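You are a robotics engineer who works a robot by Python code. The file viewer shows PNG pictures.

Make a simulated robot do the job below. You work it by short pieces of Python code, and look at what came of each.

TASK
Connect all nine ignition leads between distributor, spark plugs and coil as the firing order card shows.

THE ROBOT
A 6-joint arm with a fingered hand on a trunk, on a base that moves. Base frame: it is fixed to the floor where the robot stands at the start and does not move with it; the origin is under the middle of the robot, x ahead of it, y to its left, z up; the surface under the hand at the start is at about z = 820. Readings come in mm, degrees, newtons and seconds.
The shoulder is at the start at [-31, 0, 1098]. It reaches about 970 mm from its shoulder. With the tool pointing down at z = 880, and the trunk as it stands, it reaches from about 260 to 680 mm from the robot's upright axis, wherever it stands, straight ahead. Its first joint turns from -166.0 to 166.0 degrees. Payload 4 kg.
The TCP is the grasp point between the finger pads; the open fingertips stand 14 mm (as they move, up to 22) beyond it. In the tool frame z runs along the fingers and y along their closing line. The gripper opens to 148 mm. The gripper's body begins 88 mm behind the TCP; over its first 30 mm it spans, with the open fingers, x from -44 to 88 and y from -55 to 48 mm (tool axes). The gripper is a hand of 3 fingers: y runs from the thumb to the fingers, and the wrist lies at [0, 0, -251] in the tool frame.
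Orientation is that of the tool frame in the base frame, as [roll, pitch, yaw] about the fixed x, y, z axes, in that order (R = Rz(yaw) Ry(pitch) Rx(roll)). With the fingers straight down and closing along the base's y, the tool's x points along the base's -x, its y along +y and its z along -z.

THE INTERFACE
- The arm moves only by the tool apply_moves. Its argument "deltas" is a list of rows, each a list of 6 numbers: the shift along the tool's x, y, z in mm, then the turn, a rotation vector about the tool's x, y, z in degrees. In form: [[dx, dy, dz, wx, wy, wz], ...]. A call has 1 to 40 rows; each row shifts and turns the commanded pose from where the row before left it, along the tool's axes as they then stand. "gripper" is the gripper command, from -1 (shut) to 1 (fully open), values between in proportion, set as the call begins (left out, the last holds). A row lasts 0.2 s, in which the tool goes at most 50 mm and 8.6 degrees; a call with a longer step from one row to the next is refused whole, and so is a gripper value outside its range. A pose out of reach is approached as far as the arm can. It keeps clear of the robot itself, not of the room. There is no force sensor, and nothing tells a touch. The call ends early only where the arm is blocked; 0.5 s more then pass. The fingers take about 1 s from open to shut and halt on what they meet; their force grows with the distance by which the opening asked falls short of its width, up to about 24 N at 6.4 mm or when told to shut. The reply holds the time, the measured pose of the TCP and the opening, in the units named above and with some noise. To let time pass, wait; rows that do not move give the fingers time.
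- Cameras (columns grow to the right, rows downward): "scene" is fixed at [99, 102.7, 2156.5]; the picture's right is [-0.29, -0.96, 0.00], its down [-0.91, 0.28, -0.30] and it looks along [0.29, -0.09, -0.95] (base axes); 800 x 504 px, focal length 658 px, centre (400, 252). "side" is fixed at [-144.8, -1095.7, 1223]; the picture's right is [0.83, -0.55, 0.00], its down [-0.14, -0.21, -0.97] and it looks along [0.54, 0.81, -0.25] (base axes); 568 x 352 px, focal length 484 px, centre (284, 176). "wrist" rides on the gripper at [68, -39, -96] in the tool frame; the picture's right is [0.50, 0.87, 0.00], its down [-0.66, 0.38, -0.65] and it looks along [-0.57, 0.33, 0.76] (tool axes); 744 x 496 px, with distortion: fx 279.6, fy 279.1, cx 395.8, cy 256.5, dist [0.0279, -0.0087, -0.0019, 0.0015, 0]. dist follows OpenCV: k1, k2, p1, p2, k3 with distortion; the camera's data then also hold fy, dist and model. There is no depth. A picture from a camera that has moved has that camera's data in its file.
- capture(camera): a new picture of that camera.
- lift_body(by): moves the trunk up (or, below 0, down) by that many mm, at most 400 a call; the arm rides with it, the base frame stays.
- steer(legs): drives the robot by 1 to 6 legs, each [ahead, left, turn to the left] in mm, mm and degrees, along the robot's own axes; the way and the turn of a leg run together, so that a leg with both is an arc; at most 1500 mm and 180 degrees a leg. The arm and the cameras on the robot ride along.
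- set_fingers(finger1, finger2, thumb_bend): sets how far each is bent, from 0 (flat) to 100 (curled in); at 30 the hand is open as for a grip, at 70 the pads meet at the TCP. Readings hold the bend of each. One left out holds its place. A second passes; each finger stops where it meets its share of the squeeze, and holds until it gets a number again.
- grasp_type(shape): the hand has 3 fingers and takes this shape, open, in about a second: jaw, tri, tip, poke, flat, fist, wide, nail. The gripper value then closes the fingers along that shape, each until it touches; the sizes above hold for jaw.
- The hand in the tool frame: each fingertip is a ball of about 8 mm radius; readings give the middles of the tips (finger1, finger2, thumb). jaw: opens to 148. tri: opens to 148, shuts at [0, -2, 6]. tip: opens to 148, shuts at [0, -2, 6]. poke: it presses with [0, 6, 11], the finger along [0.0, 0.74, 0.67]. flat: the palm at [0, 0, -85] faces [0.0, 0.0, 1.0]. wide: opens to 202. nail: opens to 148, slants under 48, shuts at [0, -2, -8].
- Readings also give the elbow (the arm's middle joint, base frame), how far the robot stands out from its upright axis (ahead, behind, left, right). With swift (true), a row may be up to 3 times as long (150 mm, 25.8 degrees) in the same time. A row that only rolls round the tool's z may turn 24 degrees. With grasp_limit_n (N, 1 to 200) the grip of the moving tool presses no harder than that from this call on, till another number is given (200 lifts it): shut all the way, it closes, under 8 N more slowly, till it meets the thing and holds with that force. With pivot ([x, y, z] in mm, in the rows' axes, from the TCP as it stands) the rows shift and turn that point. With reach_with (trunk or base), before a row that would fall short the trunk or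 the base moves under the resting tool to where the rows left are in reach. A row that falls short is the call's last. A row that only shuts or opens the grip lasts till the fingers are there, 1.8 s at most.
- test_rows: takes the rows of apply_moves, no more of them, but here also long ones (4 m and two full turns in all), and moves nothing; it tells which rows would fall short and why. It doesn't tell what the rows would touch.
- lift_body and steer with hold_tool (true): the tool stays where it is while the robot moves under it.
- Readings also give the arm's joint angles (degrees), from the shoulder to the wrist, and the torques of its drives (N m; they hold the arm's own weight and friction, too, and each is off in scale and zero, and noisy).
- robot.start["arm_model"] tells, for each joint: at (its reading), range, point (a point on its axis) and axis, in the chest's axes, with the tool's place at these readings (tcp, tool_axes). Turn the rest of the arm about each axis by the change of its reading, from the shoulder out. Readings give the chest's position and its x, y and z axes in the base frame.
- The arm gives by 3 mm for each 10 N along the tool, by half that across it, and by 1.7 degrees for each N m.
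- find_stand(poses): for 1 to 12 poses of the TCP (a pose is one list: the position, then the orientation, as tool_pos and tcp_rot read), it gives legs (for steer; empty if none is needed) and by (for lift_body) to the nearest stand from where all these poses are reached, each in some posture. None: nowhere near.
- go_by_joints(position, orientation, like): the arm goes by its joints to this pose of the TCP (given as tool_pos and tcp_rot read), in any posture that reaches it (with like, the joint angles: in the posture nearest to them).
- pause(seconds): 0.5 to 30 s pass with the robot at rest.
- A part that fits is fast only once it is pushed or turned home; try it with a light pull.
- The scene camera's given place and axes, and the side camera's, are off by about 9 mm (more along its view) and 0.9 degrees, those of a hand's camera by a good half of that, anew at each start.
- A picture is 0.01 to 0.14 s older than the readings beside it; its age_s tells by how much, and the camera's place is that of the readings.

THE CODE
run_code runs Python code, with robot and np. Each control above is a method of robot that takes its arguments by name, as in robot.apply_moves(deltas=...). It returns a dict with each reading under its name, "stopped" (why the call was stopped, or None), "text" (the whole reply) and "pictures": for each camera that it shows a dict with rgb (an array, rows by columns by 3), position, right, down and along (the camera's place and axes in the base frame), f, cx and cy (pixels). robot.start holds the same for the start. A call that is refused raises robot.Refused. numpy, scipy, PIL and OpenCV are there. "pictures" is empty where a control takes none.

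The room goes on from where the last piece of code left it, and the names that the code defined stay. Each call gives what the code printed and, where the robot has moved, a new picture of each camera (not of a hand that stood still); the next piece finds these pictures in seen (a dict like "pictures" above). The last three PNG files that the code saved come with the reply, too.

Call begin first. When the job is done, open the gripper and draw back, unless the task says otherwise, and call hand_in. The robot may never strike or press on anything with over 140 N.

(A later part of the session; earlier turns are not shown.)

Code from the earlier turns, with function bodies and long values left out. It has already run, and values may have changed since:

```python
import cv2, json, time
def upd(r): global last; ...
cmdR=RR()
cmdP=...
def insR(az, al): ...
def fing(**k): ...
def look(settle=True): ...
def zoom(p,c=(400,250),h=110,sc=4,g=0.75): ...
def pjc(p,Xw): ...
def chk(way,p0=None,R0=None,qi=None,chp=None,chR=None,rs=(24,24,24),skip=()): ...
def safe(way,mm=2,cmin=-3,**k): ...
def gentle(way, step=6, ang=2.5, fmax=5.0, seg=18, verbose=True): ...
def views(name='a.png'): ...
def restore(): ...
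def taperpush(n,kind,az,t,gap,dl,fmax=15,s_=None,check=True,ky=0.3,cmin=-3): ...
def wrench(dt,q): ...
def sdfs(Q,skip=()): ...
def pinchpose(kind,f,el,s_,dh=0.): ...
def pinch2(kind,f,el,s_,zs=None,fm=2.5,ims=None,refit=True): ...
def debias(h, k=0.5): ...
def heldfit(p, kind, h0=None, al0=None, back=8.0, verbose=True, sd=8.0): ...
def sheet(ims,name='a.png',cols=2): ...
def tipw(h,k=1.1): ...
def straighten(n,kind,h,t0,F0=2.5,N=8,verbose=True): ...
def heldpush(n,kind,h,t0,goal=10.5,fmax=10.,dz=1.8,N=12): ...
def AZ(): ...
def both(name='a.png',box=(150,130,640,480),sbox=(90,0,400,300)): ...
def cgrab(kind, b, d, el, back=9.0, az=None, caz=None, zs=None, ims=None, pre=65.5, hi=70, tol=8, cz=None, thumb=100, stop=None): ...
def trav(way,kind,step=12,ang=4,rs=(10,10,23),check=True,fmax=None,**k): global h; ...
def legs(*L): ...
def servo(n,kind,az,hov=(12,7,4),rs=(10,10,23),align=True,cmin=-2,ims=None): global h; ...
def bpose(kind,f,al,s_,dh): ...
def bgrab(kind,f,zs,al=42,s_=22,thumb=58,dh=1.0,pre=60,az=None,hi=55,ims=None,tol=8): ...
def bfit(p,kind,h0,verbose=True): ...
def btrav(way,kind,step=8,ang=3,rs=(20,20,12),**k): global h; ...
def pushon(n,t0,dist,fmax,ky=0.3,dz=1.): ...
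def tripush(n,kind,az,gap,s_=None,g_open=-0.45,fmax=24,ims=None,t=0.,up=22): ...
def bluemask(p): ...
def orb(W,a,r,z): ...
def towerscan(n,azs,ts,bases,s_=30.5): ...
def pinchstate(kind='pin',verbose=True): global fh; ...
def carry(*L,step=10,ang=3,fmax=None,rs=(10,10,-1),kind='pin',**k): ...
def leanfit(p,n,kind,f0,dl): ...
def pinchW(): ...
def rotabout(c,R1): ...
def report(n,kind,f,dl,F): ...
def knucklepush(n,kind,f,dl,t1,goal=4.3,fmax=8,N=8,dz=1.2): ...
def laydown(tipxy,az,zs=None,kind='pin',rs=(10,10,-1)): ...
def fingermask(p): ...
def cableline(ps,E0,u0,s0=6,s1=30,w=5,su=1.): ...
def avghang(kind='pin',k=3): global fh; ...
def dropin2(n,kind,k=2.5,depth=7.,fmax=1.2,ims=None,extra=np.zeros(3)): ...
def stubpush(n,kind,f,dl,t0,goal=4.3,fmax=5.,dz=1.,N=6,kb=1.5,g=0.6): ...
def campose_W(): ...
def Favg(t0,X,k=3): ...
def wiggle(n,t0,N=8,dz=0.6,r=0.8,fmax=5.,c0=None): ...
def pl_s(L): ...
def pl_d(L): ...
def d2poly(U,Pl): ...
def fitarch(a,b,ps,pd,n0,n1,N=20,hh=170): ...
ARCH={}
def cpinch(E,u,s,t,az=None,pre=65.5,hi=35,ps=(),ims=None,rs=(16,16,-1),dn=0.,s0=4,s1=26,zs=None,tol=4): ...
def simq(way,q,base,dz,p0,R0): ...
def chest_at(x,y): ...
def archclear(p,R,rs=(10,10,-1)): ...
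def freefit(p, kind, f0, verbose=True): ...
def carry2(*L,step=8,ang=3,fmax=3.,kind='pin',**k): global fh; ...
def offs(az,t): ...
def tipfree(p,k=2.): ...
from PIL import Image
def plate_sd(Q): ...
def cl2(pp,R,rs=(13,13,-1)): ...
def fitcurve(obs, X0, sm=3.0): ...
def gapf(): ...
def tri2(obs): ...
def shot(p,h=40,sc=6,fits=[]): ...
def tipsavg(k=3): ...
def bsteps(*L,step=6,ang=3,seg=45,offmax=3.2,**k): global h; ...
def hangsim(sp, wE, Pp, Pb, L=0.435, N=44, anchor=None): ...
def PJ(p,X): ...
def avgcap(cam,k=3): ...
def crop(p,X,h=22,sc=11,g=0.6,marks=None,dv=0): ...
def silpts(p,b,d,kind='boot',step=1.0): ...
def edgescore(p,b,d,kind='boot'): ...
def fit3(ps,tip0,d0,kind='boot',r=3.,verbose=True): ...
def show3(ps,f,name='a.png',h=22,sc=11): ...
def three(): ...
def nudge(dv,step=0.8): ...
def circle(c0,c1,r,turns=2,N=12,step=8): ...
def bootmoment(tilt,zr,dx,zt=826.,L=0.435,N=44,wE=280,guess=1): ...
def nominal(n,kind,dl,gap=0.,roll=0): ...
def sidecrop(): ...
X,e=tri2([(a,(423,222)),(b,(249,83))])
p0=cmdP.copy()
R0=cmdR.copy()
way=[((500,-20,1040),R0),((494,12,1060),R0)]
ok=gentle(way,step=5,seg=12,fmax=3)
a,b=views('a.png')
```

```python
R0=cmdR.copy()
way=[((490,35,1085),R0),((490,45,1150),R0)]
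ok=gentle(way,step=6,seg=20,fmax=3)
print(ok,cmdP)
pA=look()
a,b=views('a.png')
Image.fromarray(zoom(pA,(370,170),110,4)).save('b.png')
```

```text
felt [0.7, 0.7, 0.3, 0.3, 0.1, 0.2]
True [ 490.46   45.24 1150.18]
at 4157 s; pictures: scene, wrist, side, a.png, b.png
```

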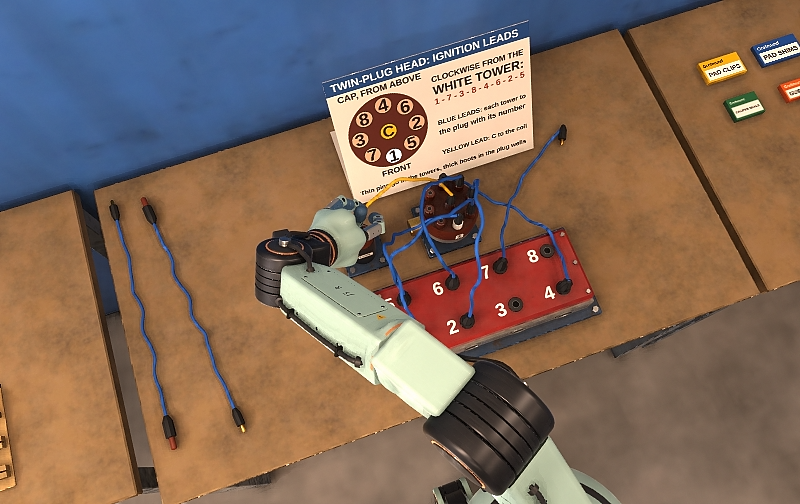

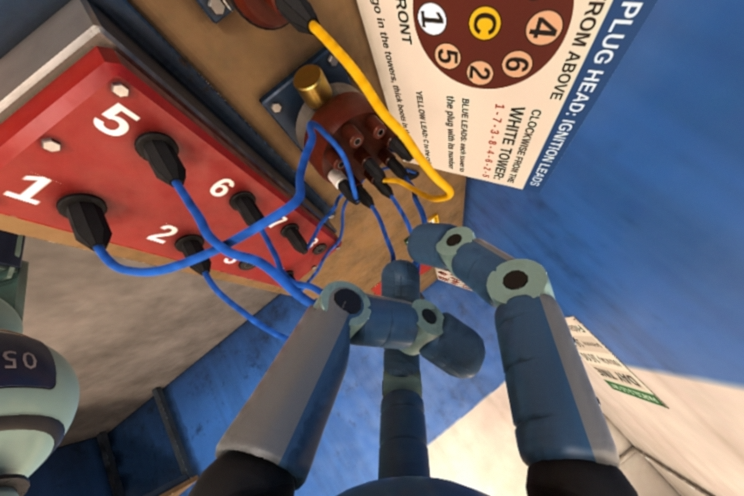

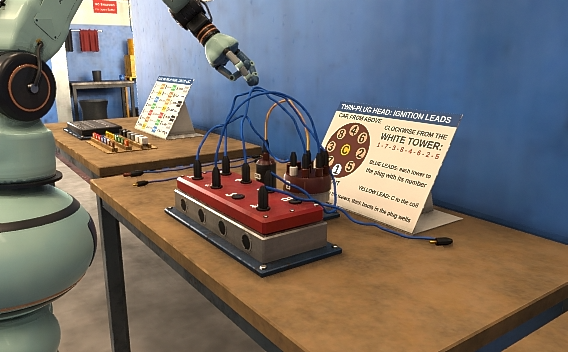

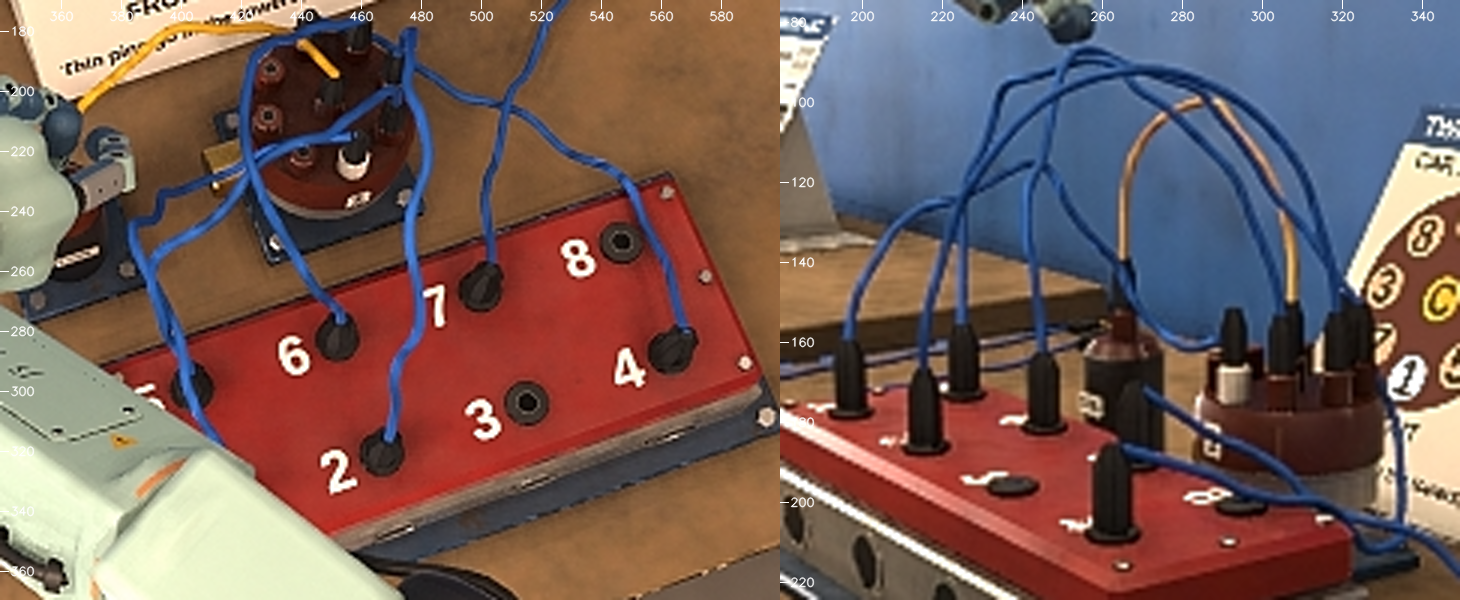

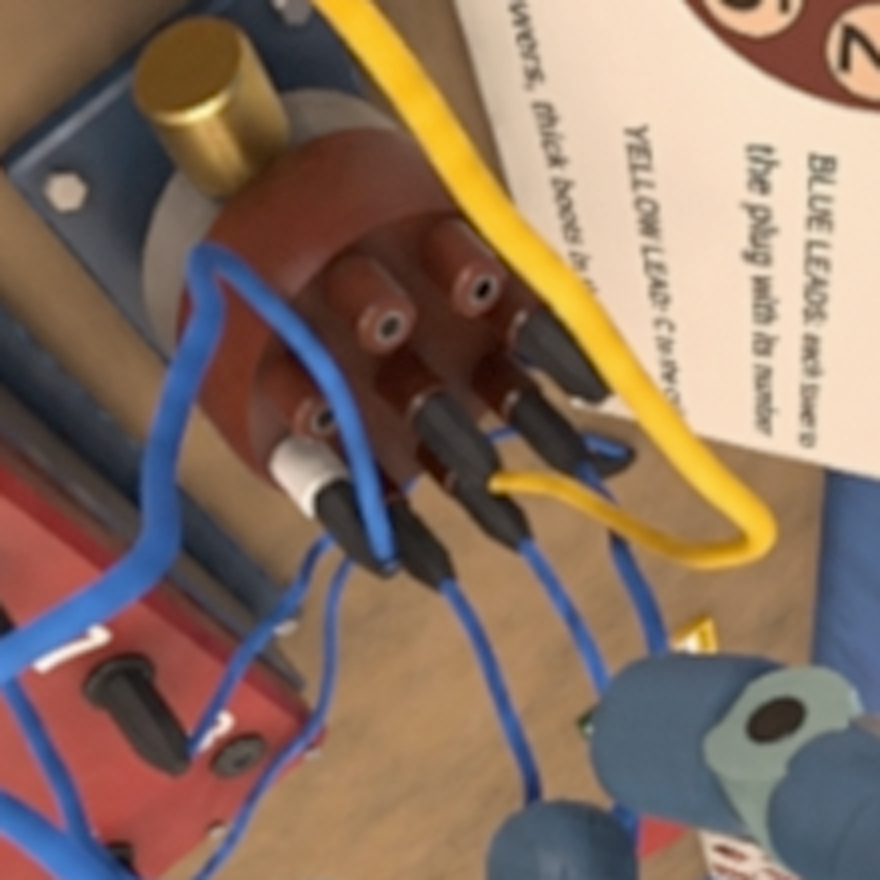

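```python
def Z(u,v): return (260+u/4,60+v/4)
uw=[(97,248),(108,263),(135,271),(170,267),(205,255),(240,238),(275,216),(298,200),Z(160,480),Z(190,350),Z(207,265),Z(270,315),Z(330,385),Z(360,470),Z(385,555)]
us=[(340+x/3,170+y/3) for x,y in [(215,435),(185,380),(165,320),(140,250),(135,228),(160,212),(165,195),(200,183),(240,172)]]+[(340+x/3,170+y/3) for x,y in [(352,137)]]
ud=[(180+(x-780)/4,75+y/4) for x,y in [(850,335),(858,290),(880,245),(912,212),(950,203),(1000,175),(1030,163),(1055,190),(1080,235),(1110,270),(1140,308),(1165,338),(1190,346),(1212,344)]]
print(ARCH['1'].round(0))
X0=np.array([(315.6,2.5,969),(320,5,1000),(335,10,1030),(360,15,1048),(390,22,1055),(420,30,1062),(450,38,1065),(470,25,1045),(485,5,1015),(495,-20,990),(503,-50,965),(510,-80,960),(512,-112,970),(507.8,-139.8,991)],float)
X1=fitcurve([(pA,uw,1.),(a,us,0.7),(b,ud,0.7)],X0)
print(X1.round(0),np.linalg.norm(np.diff(X1,axis=0),axis=1).sum())
im=pA['rgb'].copy()
for u in pjc(pA,X1): cv2.circle(im,(int(u[0]),int(u[1])),2,(0,255,0),-1)
Image.fromarray(cv2.resize(im[60:330,40:480],None,fx=3,fy=3,interpolation=cv2.INTER_CUBIC)).save('a.png')
```

```text
[[ 316.    2.  969.]
 [ 321.    4.  982.]
 [ 325.    6.  996.]
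 [ 329.    8. 1010.]
 [ 334.   10. 1023.]
 [ 340.   12. 1036.]
 [ 347.   13. 1049.]
 [ 356.   13. 1060.]
 [ 367.   14. 1069.]
 [ 378.   13. 1078.]
 [ 390.   13. 1087.]
 [ 401.   13. 1096.]
 [ 413.   12. 1104.]
 [ 425.    9. 1110.]
 [ 437.    4. 1106.]
 [ 446.   -0. 1096.]
 [ 453.   -4. 1084.]
 [ 461.   -8. 1072.]
 [ 468.  -12. 1060.]
 [ 476.  -15. 1049.]
 [ 482.  -17. 1036.]
 [ 487.  -19. 1023.]
 [ 492.  -23. 1010.]
 [ 498.  -32. 1000.]
 [ 503.  -42.  991.]
 [ 508.  -54.  985.]
 [ 513.  -67.  982.]
 [ 515.  -81.  982.]
 [ 514.  -96.  983.]
 [ 512. -110.  984.]
 [ 509. -125.  987.]
 [ 507. -139.  990.]]
[[ 315.    3.  969.]
 [ 325.    8.  999.]
 [ 346.   12. 1024.]
 [ 373.   16. 1043.]
 [ 403.   19. 1055.]
 [ 435.   20. 1062.]
 [ 465.   15. 1059.]
 [ 482.    6. 1030.]
 [ 497.   -7. 1002.]
 [ 510.  -23.  974.]
 [ 518.  -50.  954.]
 [ 524.  -81.  961.]
 [ 517. -111.  974.]
 [ 508. -140.  989.]] 431.9556474403627
at 4157 s; pictures: a.png
```

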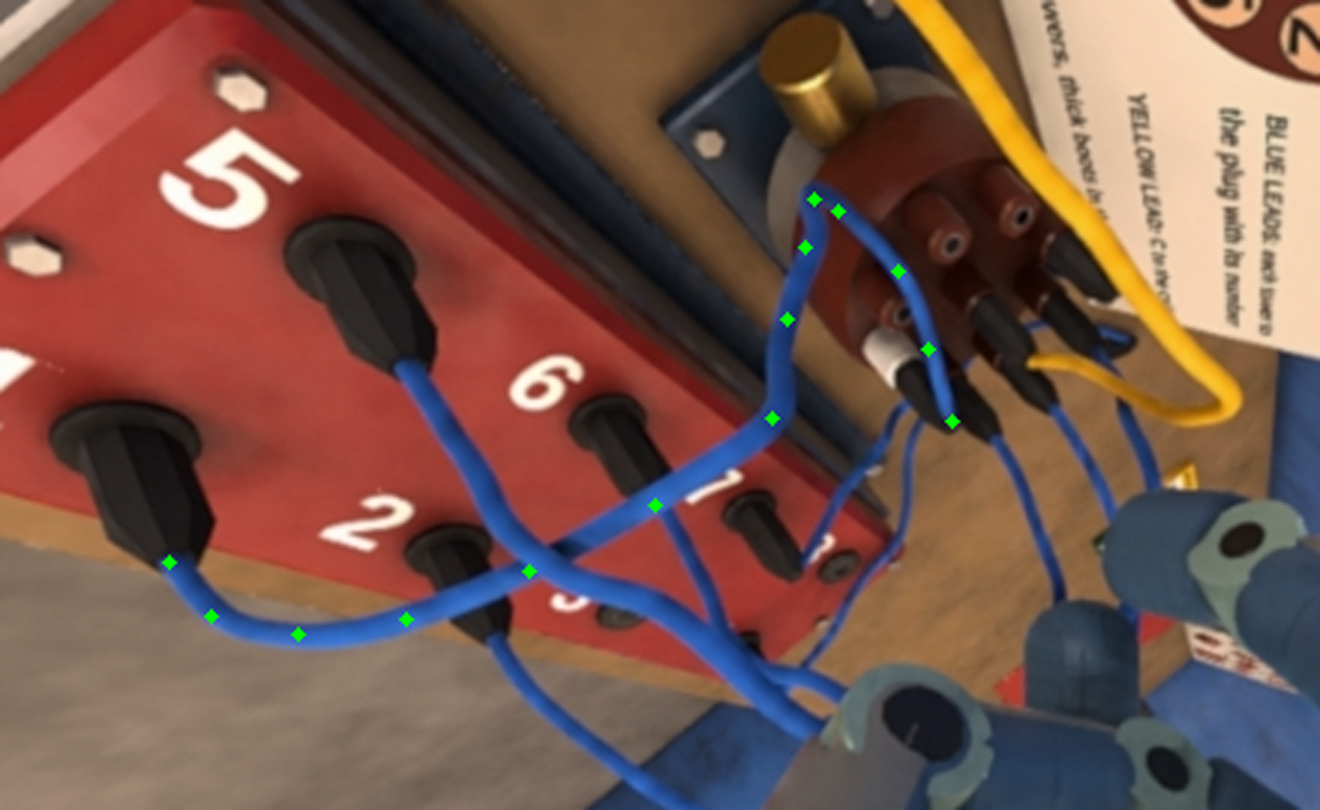

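```python
ARCH['1']=X1
print(archclear(np.array([440,24,1068.]),insR(180,0),(19,19,-1)),archclear(np.array([440,24,1068.]),insR(165,0),(19,19,-1)))
way=legs(((480,70,1185),135,30),((450,50,1175),175,5),((440,35,1135),180,0))
print(safe(way,rs=(19,19,-1)),[archclear(np.array(w[0]),w[1]) for w in way])
print(gentle(way,step=10,ang=4,seg=30,fmax=3.5))
fing(finger1=62,finger2=62)
pB=look()
im=pB['rgb'].copy()
for u in pjc(pB,X1): cv2.circle(im,(int(u[0]),int(u[1])),2,(0,255,0),-1)
Image.fromarray(cv2.resize(im,None,fx=1.6,fy=1.6,interpolation=cv2.INTER_CUBIC)).save('a.png')
```

```text
[(-1, '1', 'f2'), (1, '5', 'f2'), (28, '6', 'f2')] [(-8, '5', 'f2'), (2, '1', 'f2'), (22, '6', 'f2')]
{'q': [-15.0, 23.0, 0.0, 86.0, -1.0, 67.0, 16.0], 'margin': 47.3, 'err': 0.0, 'jump': 11.7, 'clear': [(148.2, 'plug K', 'finger'), (150.4, 'plug w5', 'finger'), (182.9, 'plug w6', 'finger')]} [[(97, '5', 'f2'), (112, '6', 'f2'), (114, 'Y', 'f1')], [(84, '5', 'f2'), (97, '6', 'f2'), (110, '1', 'f2')], [(71, '5', 'f2'), (85, '6', 'f2'), (100, '1', 'f2')], [(31, '5', 'f2'), (52, '6', 'f2'), (57, '1', 'f2')]]
felt [0.3, 0.2, 0.5, 0.7, 0.5, 0.2, 0.4, 0.6, 0.4, 0.4]
True
bend [62.0, 62.0, 100.0] tips [[18.5, 10.5, 6.2], [-19.2, 10.8, 6.2], [0.0, 27.8, -39.7]]
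at 4169 s; pictures: scene, wrist, side, a.png
```

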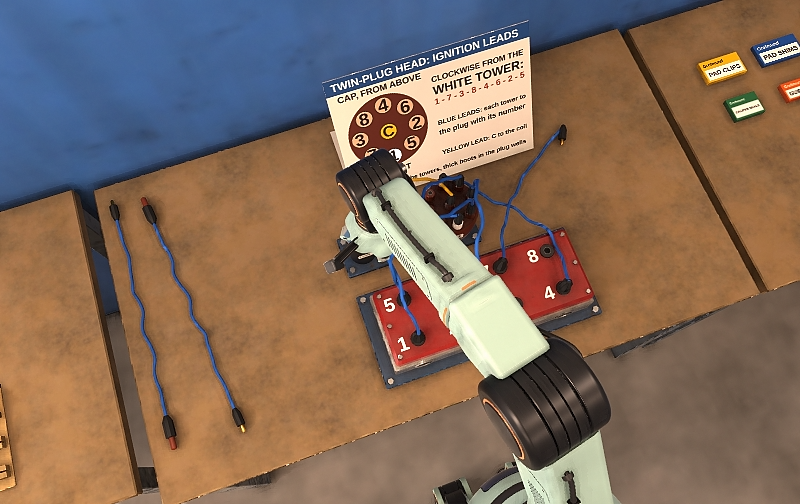

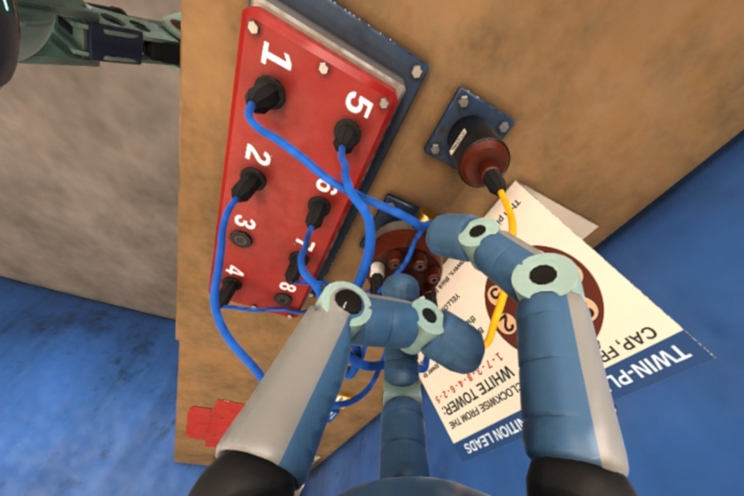

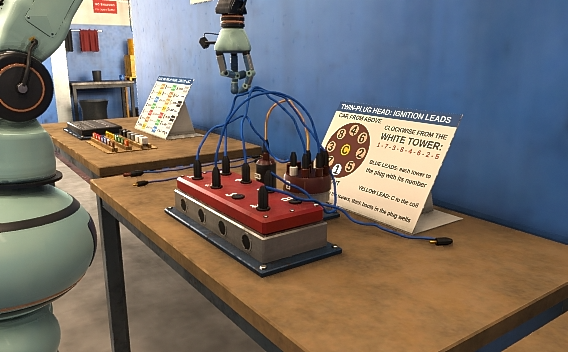

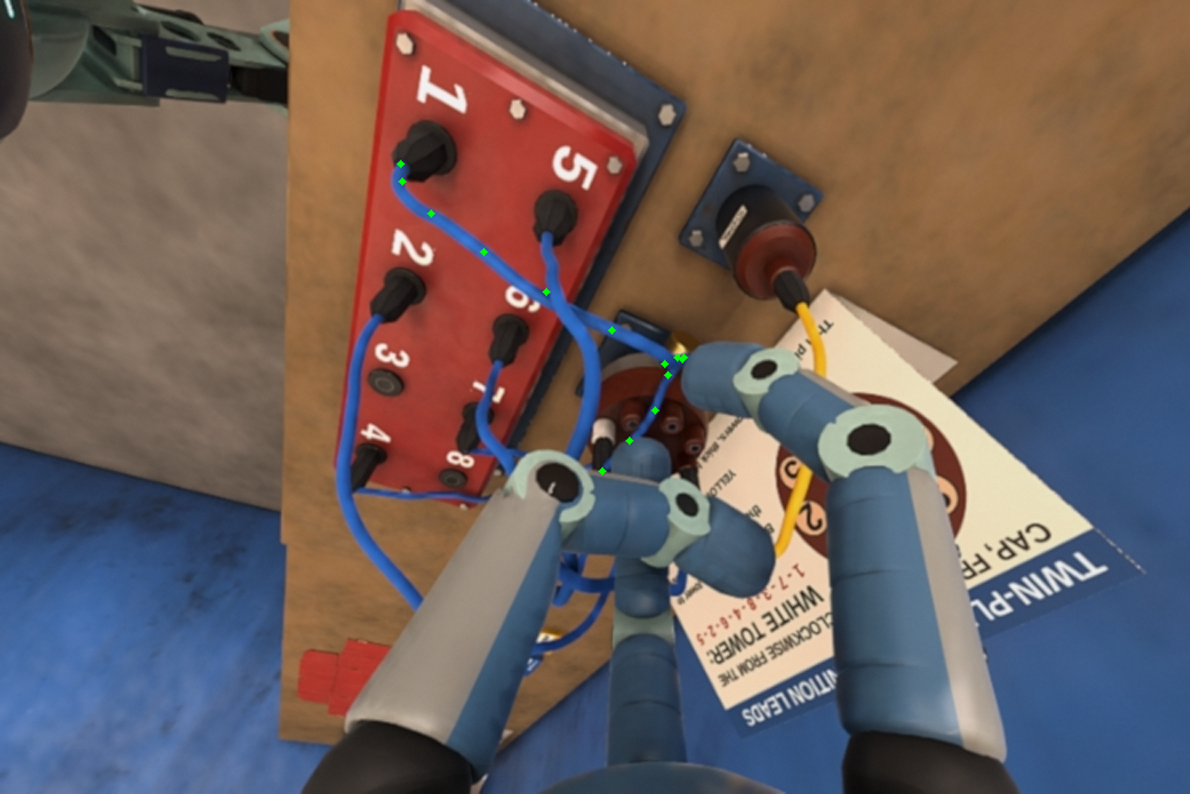

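```python
i1=zoom(pA,(225,245),50,8);i2=zoom(pB,(350,190),50,8)
Image.fromarray(np.hstack([i1,i2])).save('a.png')
print(ARCH['5'].round(0))
u5A=[(174,182),(190,210),(205,234),(225,250),(255,262),(280,280),(300,297)]
u5B=[(x/1.6,y/1.6) for x,y in [(547,236),(550,265),(560,300),(580,330),(592,365),(590,405),(580,445)]]
u5s=[(340+x/3,170+y/3) for x,y in [(190,375),(178,330),(160,295),(152,268),(170,245),(205,222),(240,180),(265,152),(300,142),(340,132),(370,112),(400,92)]]
u5d=[(180+(x-780)/4,75+y/4) for x,y in [(962,320),(960,260),(965,205),(985,150),(998,100),(1008,78),(1050,68),(1090,58),(1130,78),(1180,125),(1230,180),(1260,240),(1280,310)]]
A5=ARCH['5'];idx=np.linspace(0,len(A5)-1,16).round().astype(int)
X5=fitcurve([(pA,u5A,1.),(pB,u5B,1.),(a,u5s,0.7),(b,u5d,0.7)],A5[idx])
print(X5.round(0),np.linalg.norm(np.diff(X5,axis=0),axis=1).sum())
```

```text
[[ 396.    6.  969.]
 [ 398.   12.  991.]
 [ 400.   14. 1013.]
 [ 402.   16. 1036.]
 [ 411.   18. 1056.]
 [ 424.   14. 1074.]
 [ 436.    7. 1091.]
 [ 446.   -9. 1105.]
 [ 454.  -26. 1117.]
 [ 465.  -41. 1131.]
 [ 479.  -57. 1138.]
 [ 488.  -77. 1137.]
 [ 493.  -98. 1131.]
 [ 502. -117. 1123.]
 [ 509. -137. 1113.]
 [ 514. -153. 1099.]
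 [ 517. -165. 1080.]
 [ 519. -169. 1058.]
 [ 519. -171. 1036.]
 [ 520. -171. 1013.]
 [ 522. -170.  991.]]
[[ 395.    8.  969.]
 [ 398.   13. 1000.]
 [ 401.   18. 1031.]
 [ 409.   21. 1060.]
 [ 425.   23. 1087.]
 [ 430.   14. 1113.]
 [ 436.  -10. 1128.]
 [ 447.  -36. 1135.]
 [ 458.  -62. 1138.]
 [ 466.  -88. 1127.]
 [ 474. -112. 1112.]
 [ 484. -133. 1094.]
 [ 495. -150. 1072.]
 [ 505. -161. 1047.]
 [ 514. -167. 1019.]
 [ 522. -171.  991.]] 446.022951859407
at 4169 s; pictures: a.png
```

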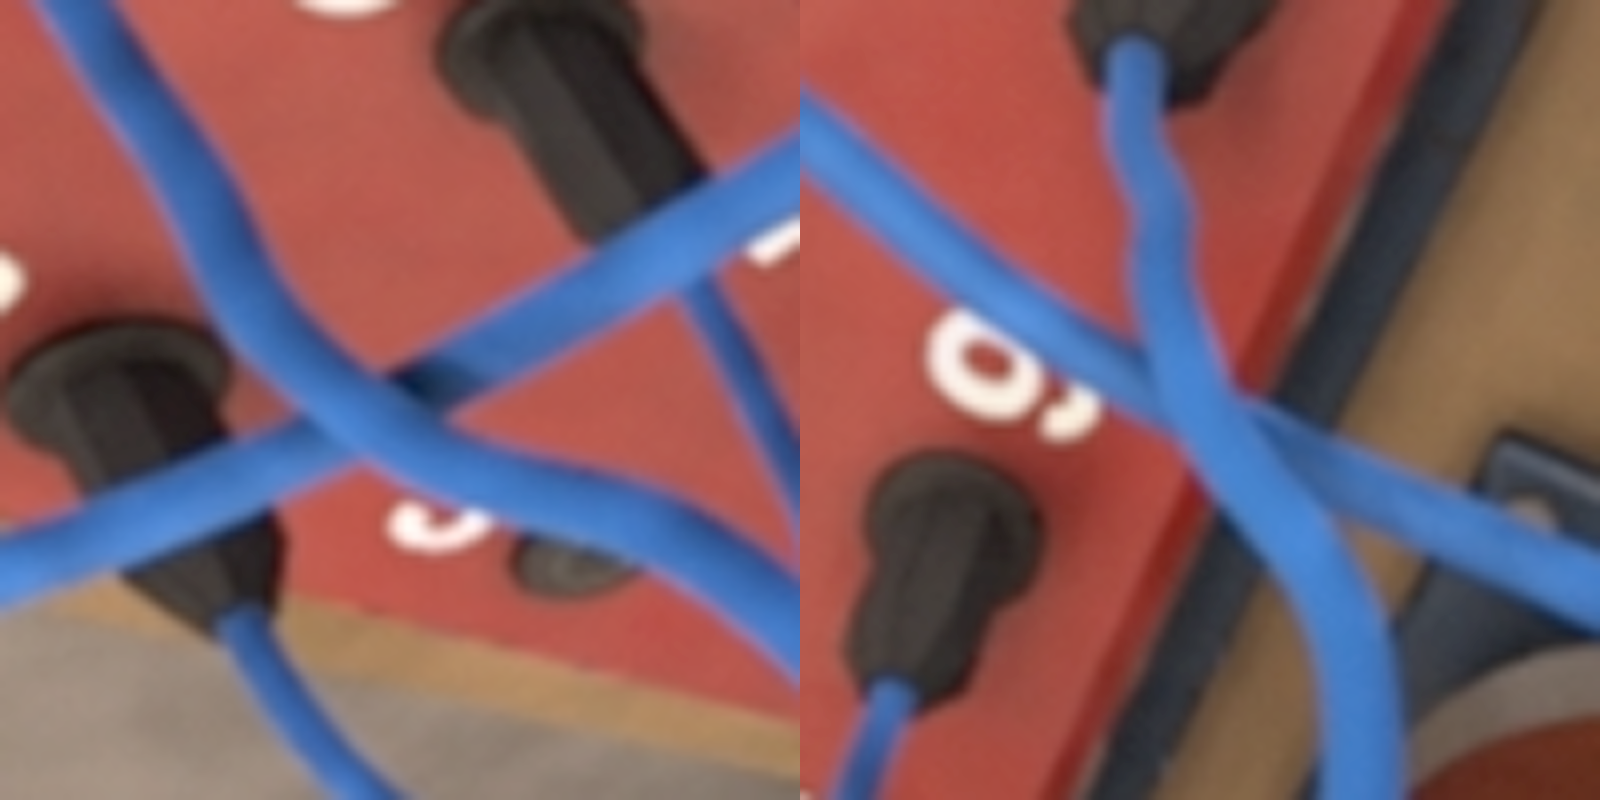

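```python
ARCH['5']=X5
print(ARCH['2'].round(0)[:12].tolist());print(ARCH['6'].round(0)[:12].tolist())
A1=ARCH.pop('1')
for P_,az,t in (((372,16,1035),180,0),((372,16,1035),180,15),((372,16,1035),185,25),((365,-20,1070),170,20),((365,-50,1085),160,20),((360,-55,1090),150,30),((370,-55,1070),150,30)):
    print(P_,az,t,archclear(np.array(P_,float),insR(az,t),(15,15,-1)),chk([(np.array(P_,float),insR(az,t))],rs=(15,15,-1)))
ARCH['1']=A1
```

```text
[[320.0, -97.0, 969.0], [324.0, -98.0, 990.0], [328.0, -97.0, 1012.0], [335.0, -98.0, 1033.0], [341.0, -100.0, 1053.0], [348.0, -106.0, 1073.0], [361.0, -110.0, 1091.0], [375.0, -112.0, 1107.0], [393.0, -113.0, 1119.0], [412.0, -117.0, 1129.0], [430.0, -128.0, 1136.0], [450.0, -136.0, 1137.0]]
[[400.0, -94.0, 969.0], [399.0, -89.0, 993.0], [400.0, -83.0, 1017.0], [404.0, -76.0, 1040.0], [412.0, -69.0, 1063.0], [424.0, -65.0, 1084.0], [437.0, -60.0, 1105.0], [450.0, -56.0, 1125.0], [472.0, -56.0, 1136.0], [496.0, -60.0, 1135.0], [519.0, -68.0, 1132.0], [541.0, -78.0, 1127.0]]
(372, 16, 1035) 180 0 [(5, '5', 'th'), (33, '6', 'f2'), (79, '2', 'f2')] {'q': [-15.0, 20.0, 0.0, 109.0, -1.0, 47.0, 16.0], 'margin': 37.7, 'err': 0.0, 'jump': 4.4, 'clear': [(43.5, 'plug w5', 'finger'), (69.0, 'plug w1', 'finger'), (94.6, 'plug w6', 'finger')]}
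(372, 16, 1035) 180 15 [(12, '5', 'f1'), (41, '6', 'f2'), (74, '2', 'f2')] {'q': [-17.0, 13.0, 0.0, 122.0, -12.0, 27.0, 27.0], 'margin': 25.1, 'err': 0.0, 'jump': 6.9, 'clear': [(45.3, 'plug w5', 'finger'), (71.4, 'plug w1', 'finger'), (97.6, 'plug w6', 'finger')]}
(372, 16, 1035) 185 25 [(13, '5', 'f2'), (44, '6', 'f2'), (73, '2', 'f2')] {'q': [-18.0, 10.0, 0.0, 130.0, -30.0, 13.0, 41.0], 'margin': 16.7, 'err': 0.0, 'jump': 15.3, 'clear': [(46.6, 'plug w5', 'finger'), (70.9, 'plug w1', 'finger'), (99.6, 'plug w6', 'finger')]}
(365, -20, 1070) 170 20 [(30, '5', 'f1'), (38, '2', 'f2'), (40, '6', 'f2')] {'q': [-15.0, 6.0, 0.0, 126.0, -21.0, 27.0, 43.0], 'margin': 21.0, 'err': 0.0, 'jump': 9.7, 'clear': [(82.2, 'plug w5', 'finger'), (96.6, 'plug w1', 'finger'), (99.0, 'plug w6', 'finger')]}
(365, -50, 1085) 160 20 [(18, '2', 'f2'), (36, '5', 'f1'), (36, '6', 'f2')] {'q': [-13.0, 5.0, 0.0, 125.0, -23.0, 31.0, 51.0], 'margin': 22.1, 'err': 0.0, 'jump': 9.2, 'clear': [(101.5, 'plug w6', 'finger'), (104.4, 'plug w5', 'finger'), (108.2, 'plug w2', 'finger')]}
(360, -55, 1090) 150 30 [(21, '2', 'f2'), (38, '6', 'f1'), (43, '5', 'f1')] {'q': [-19.0, 3.0, 0.0, 130.0, -49.0, 32.0, 89.0], 'margin': 16.9, 'err': 0.0, 'jump': 16.8, 'clear': [(108.6, 'plug w6', 'finger'), (110.4, 'plug w2', 'finger'), (112.9, 'plug w5', 'finger')]}
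(370, -55, 1070) 150 30 [(14, '2', 'f2'), (24, '6', 'f1'), (33, '5', 'f1')] {'q': [-18.0, 7.0, 0.0, 130.0, -53.0, 29.0, 93.0], 'margin': 17.3, 'err': 0.0, 'jump': 18.7, 'clear': [(87.0, 'plug w6', 'finger'), (94.8, 'plug w5', 'finger'), (96.2, 'plug w2', 'finger')]}
at 4169 s; pictures: none, as the robot has not moved
```

```python
fing(finger1=61,finger2=61)
R=insR(182,15);c=np.array([370,15.5,1041.5]);pp=c-R@np.array([0,8,-6.])
way=legs(((400,45,1150),182,10),(pp-R[:,2]*55+[0,8,0],182,15),(pp-R[:,2]*28,182,15))
print(safe(way,rs=(22,22,-1)),[archclear(np.array(w[0]),w[1],(22,22,-1)) for w in way])
print(gentle(way,step=10,ang=4,seg=30,fmax=3.5))
pC=look()
im=pC['rgb'].copy()
for u in pjc(pC,np.vstack([X1,c])): cv2.circle(im,(int(u[0]),int(u[1])),2,(0,255,0),-1)
Image.fromarray(cv2.resize(im,None,fx=1.6,fy=1.6,interpolation=cv2.INTER_CUBIC)).save('a.png')
```

```text
bend [61.0, 61.0, 100.0] tips [[21.1, 12.2, 5.8], [-21.2, 11.4, 6.1], [-0.5, 27.3, -38.2]]
{'q': [-18.0, 9.0, 0.0, 123.0, -10.0, 30.0, 24.0], 'margin': 23.7, 'err': 0.0, 'jump': 8.4, 'clear': [(74.1, 'plug w5', 'finger'), (84.8, 'plug w1', 'finger'), (111.8, 'plug w6', 'finger')]} [[(28, '5', 'f2'), (75, '6', 'f2'), (76, '1', 'f2')], [(33, '1', 'f2'), (44, '5', 'f2'), (71, '6', 'f2')], [(13, '1', 'f1'), (31, '5', 'f1'), (54, '6', 'f2')]]
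felt [0.5, 0.4, 0.5, 0.5, 0.6, 0.4]
True
at 4176 s; pictures: scene, wrist, side, a.png
```

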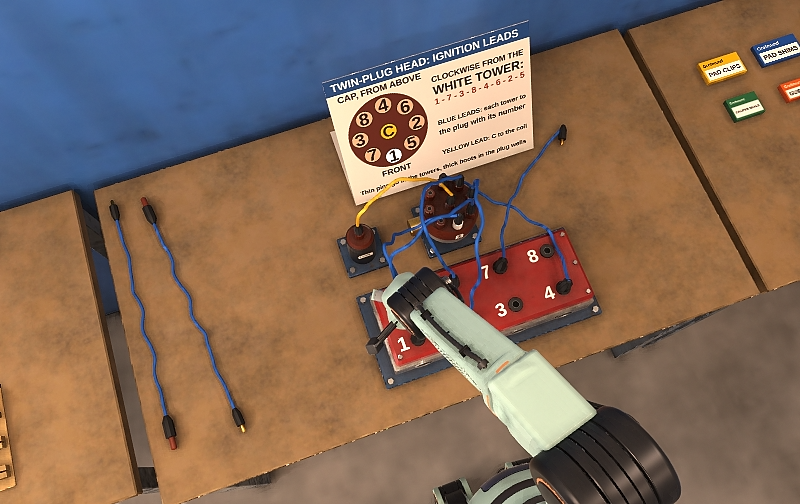

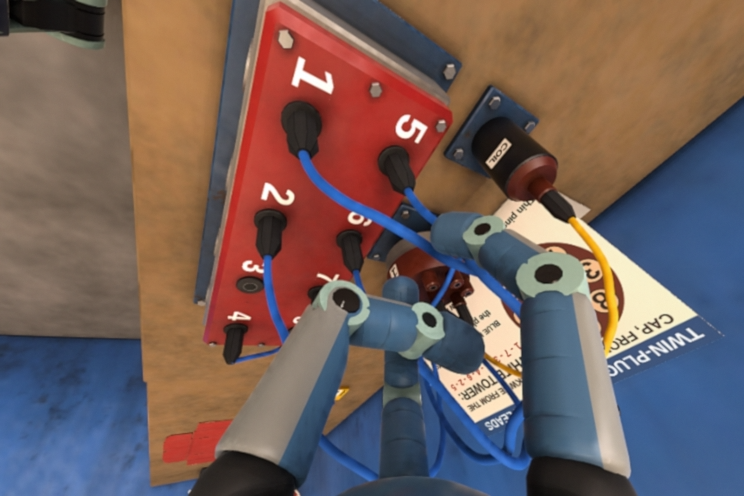

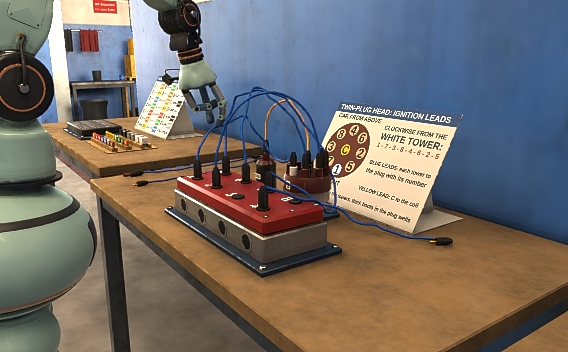

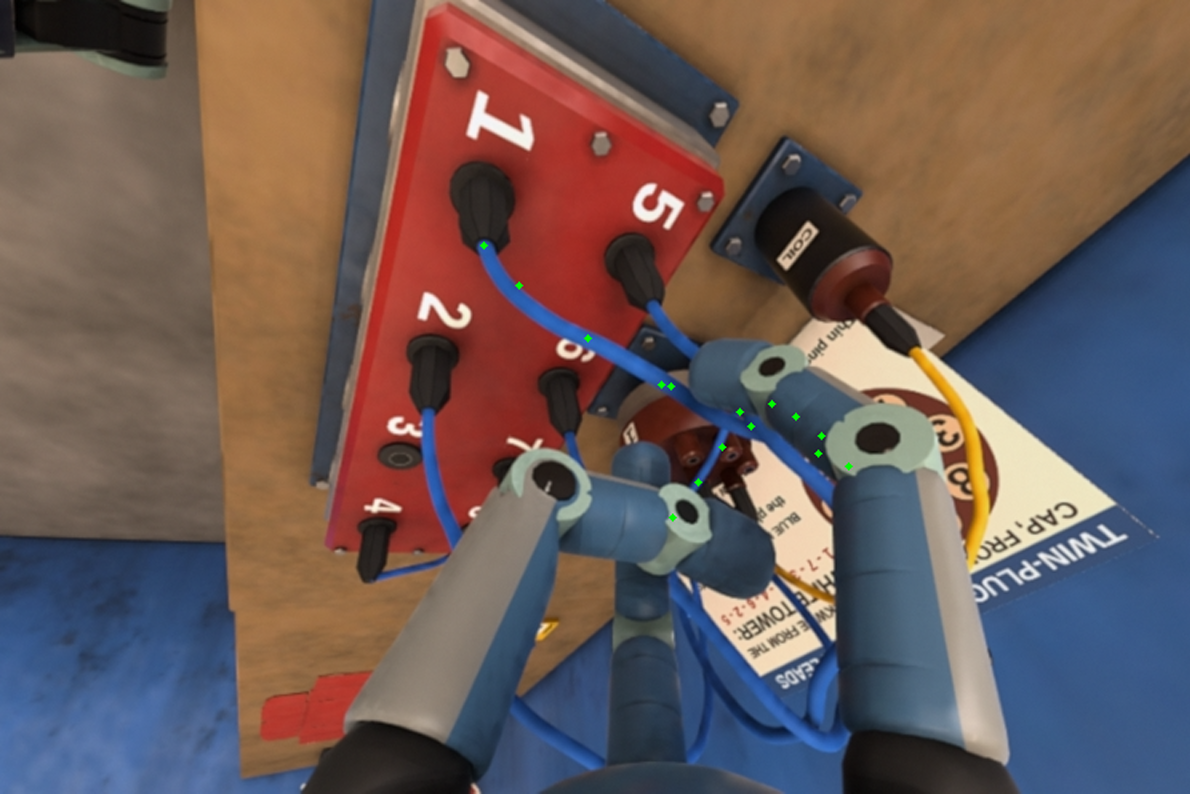

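```python
print(gentle([(pp+R[:,2]*2,R)],step=5,seg=12,fmax=3))
fing(finger1=72,finger2=72);print(gapf())
p=look(False);i1=p['rgb'][100:420,200:600]
ok=gentle(legs(((366,0,1058),178,16),((362,-25,1078),168,18),((360,-48,1088),158,22)),step=5,seg=14,fmax=3)
print(ok,cmdP,gapf())
p=look(False);Image.fromarray(np.hstack([i1,p['rgb'][100:420,200:600]])).save('b.png')
a,b=views('a.png')
```

```text
felt [0.2, 0.5, 0.3]
True
bend [71.0, 71.0, 100.0] tips [[7.4, 2.5, 4.8], [-6.1, 3.1, 5.0], [-0.5, 27.3, -38.2]]
13.514806694880988
felt [0.6, 0.6, 0.4, 0.6, 0.7, 0.4, 0.6, 0.4]
True [ 360.43  -48.14 1088.65] 14.305942821079636
at 4189 s; pictures: scene, wrist, side, b.png, a.png
```

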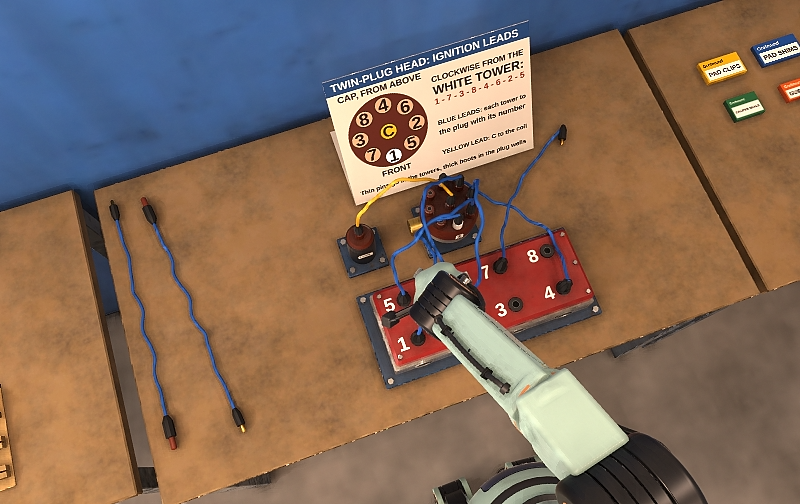

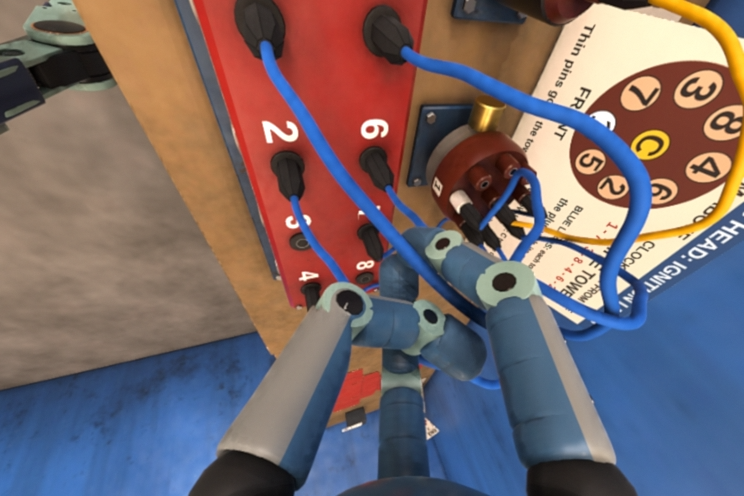

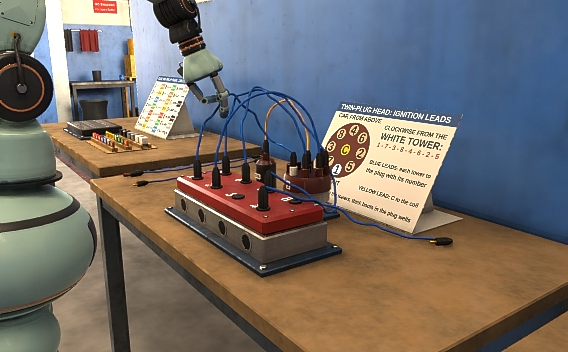

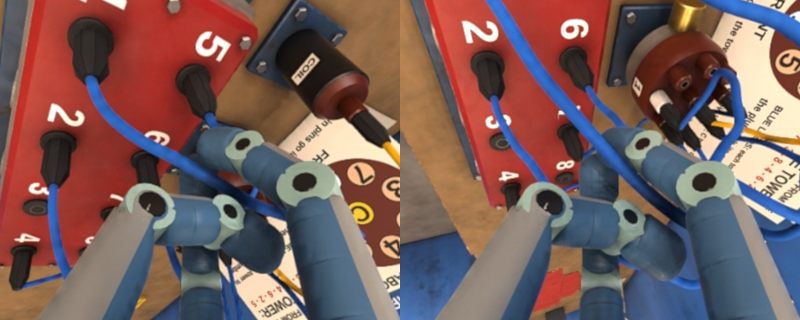

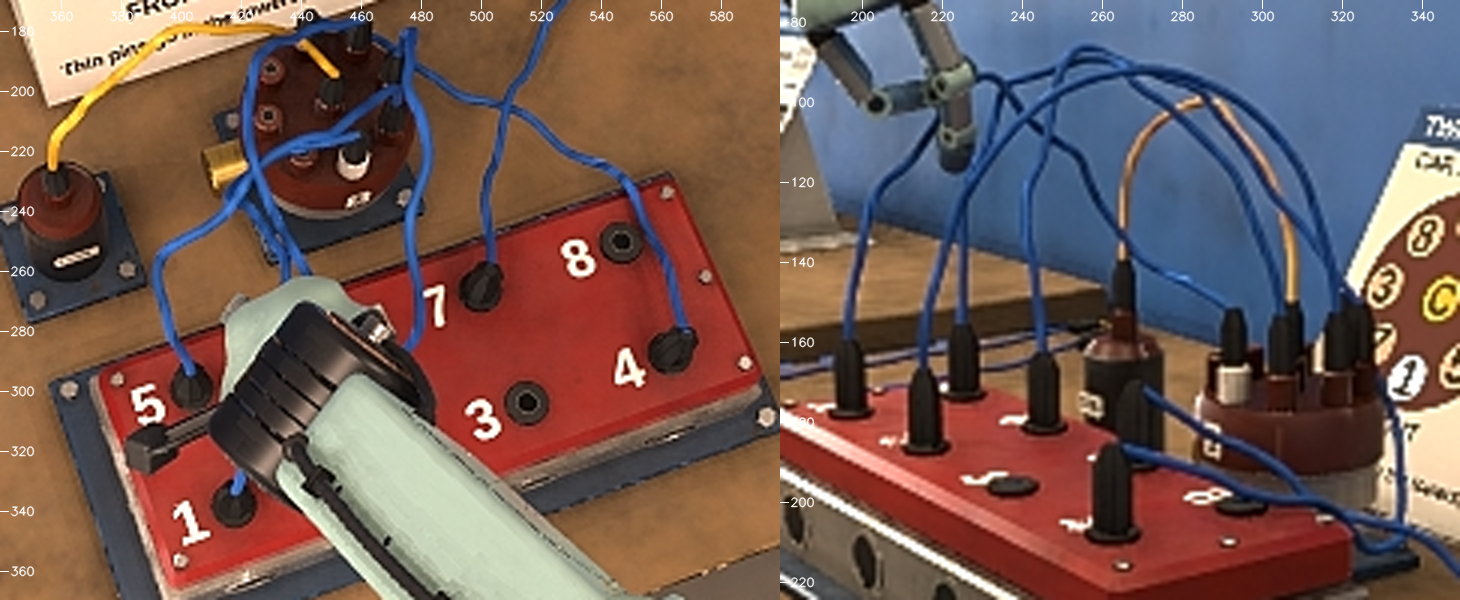

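```python
way=legs(((335,-52,1105),158,18),((315,-58,1118),155,15))
print(safe(way,rs=(10,10,-1)),[archclear(np.array(w[0]),w[1]) for w in way])
ok=gentle(way,step=5,seg=10,fmax=2.)
print(ok,cmdP,gapf())
a,b=views('a.png')
```

```text
{'q': [-12.0, -3.0, 0.0, 127.0, -15.0, 41.0, 48.0], 'margin': 20.2, 'err': 0.0, 'jump': 7.9, 'clear': [(118.7, 'plug w2', 'finger'), (124.5, 'plug w1', 'finger'), (129.9, 'plug w6', 'finger')]} [[(39, '2', 'f2'), (68, '5', 'f1'), (70, '6', 'f1')], [(52, '2', 'f2'), (88, '5', 'f1'), (92, '6', 'f1')]]
felt [0.5, 0.5, 0.4, 0.6, 0.6, 0.6, 0.8]
True [ 314.89  -58.79 1117.91] 14.305942821079636
at 4195 s; pictures: scene, wrist, side, a.png
```

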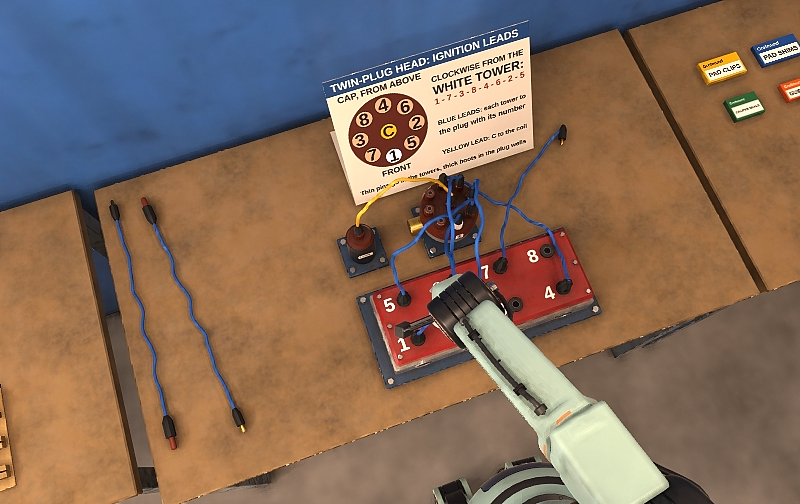

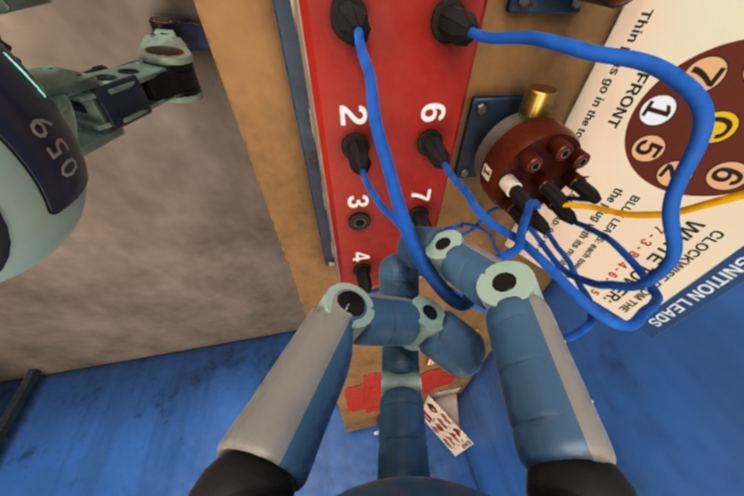

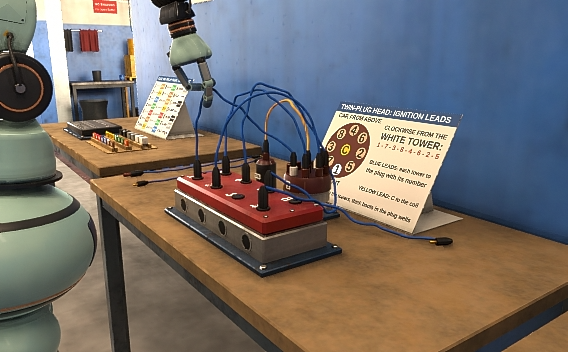

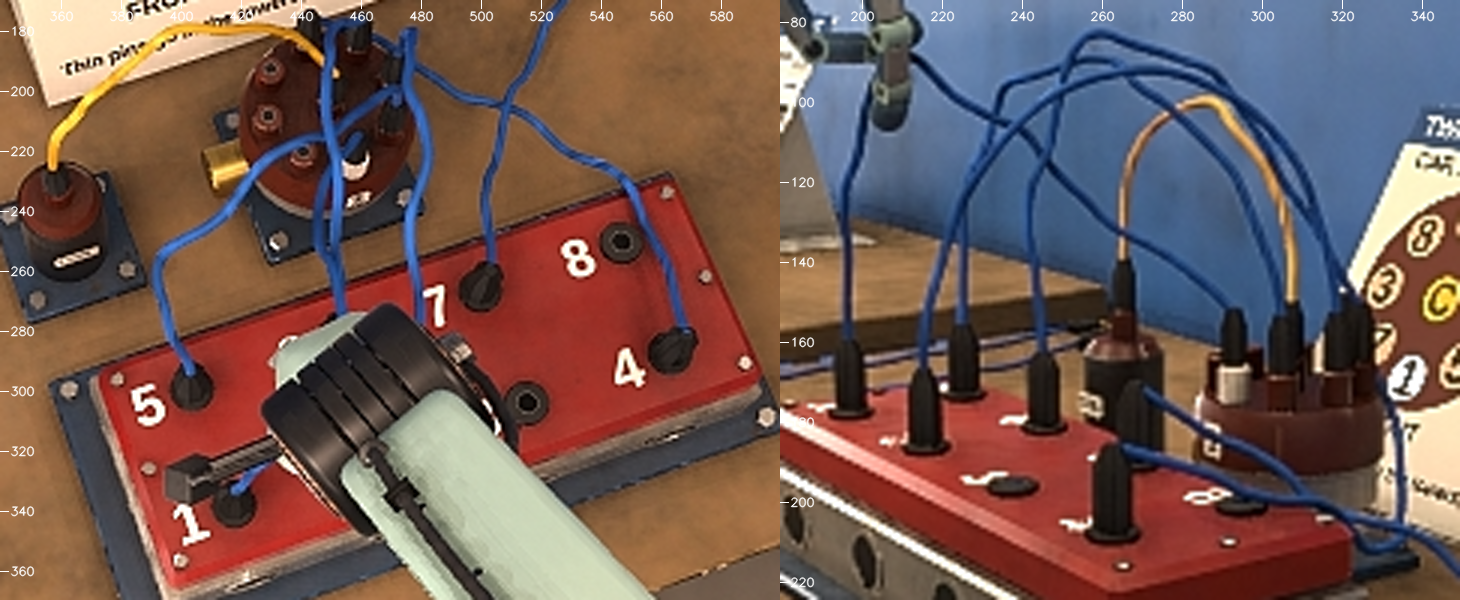

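```python
way=legs(((297,-80,1102),152,10),((286,-92,1080),150,8),((284,-95,1058),150,8))
print(safe(way,rs=(10,10,-1)),[archclear(np.array(w[0]),w[1]) for w in way])
ok=gentle(way,step=5,seg=10,fmax=2.)
print(ok,cmdP,gapf())
upd(robot.pause(seconds=3))
a,b=views('a.png')
```

```text
{'q': [-4.0, 1.0, 0.0, 133.0, -8.0, 36.0, 40.0], 'margin': 14.4, 'err': 0.0, 'jump': 5.9, 'clear': [(69.2, 'plug w2', 'finger'), (108.6, 'plug w1', 'finger'), (117.2, 'plug w6', 'finger')]} [[(46, '2', 'f1'), (96, '6', 'f1'), (102, '5', 'f1')], [(41, '2', 'f1'), (96, '6', 'f1'), (108, '1', 'f1')], [(33, '2', 'f1'), (88, '6', 'f1'), (100, '1', 'f1')]]
felt [0.9, 0.2, 1.0, 0.8, 0.3, 0.3, 0.5, 0.0, 0.1, 0.6]
True [ 283.86  -94.75 1057.69] 14.305942821079636
at 4208 s; pictures: scene, wrist, side, a.png
```

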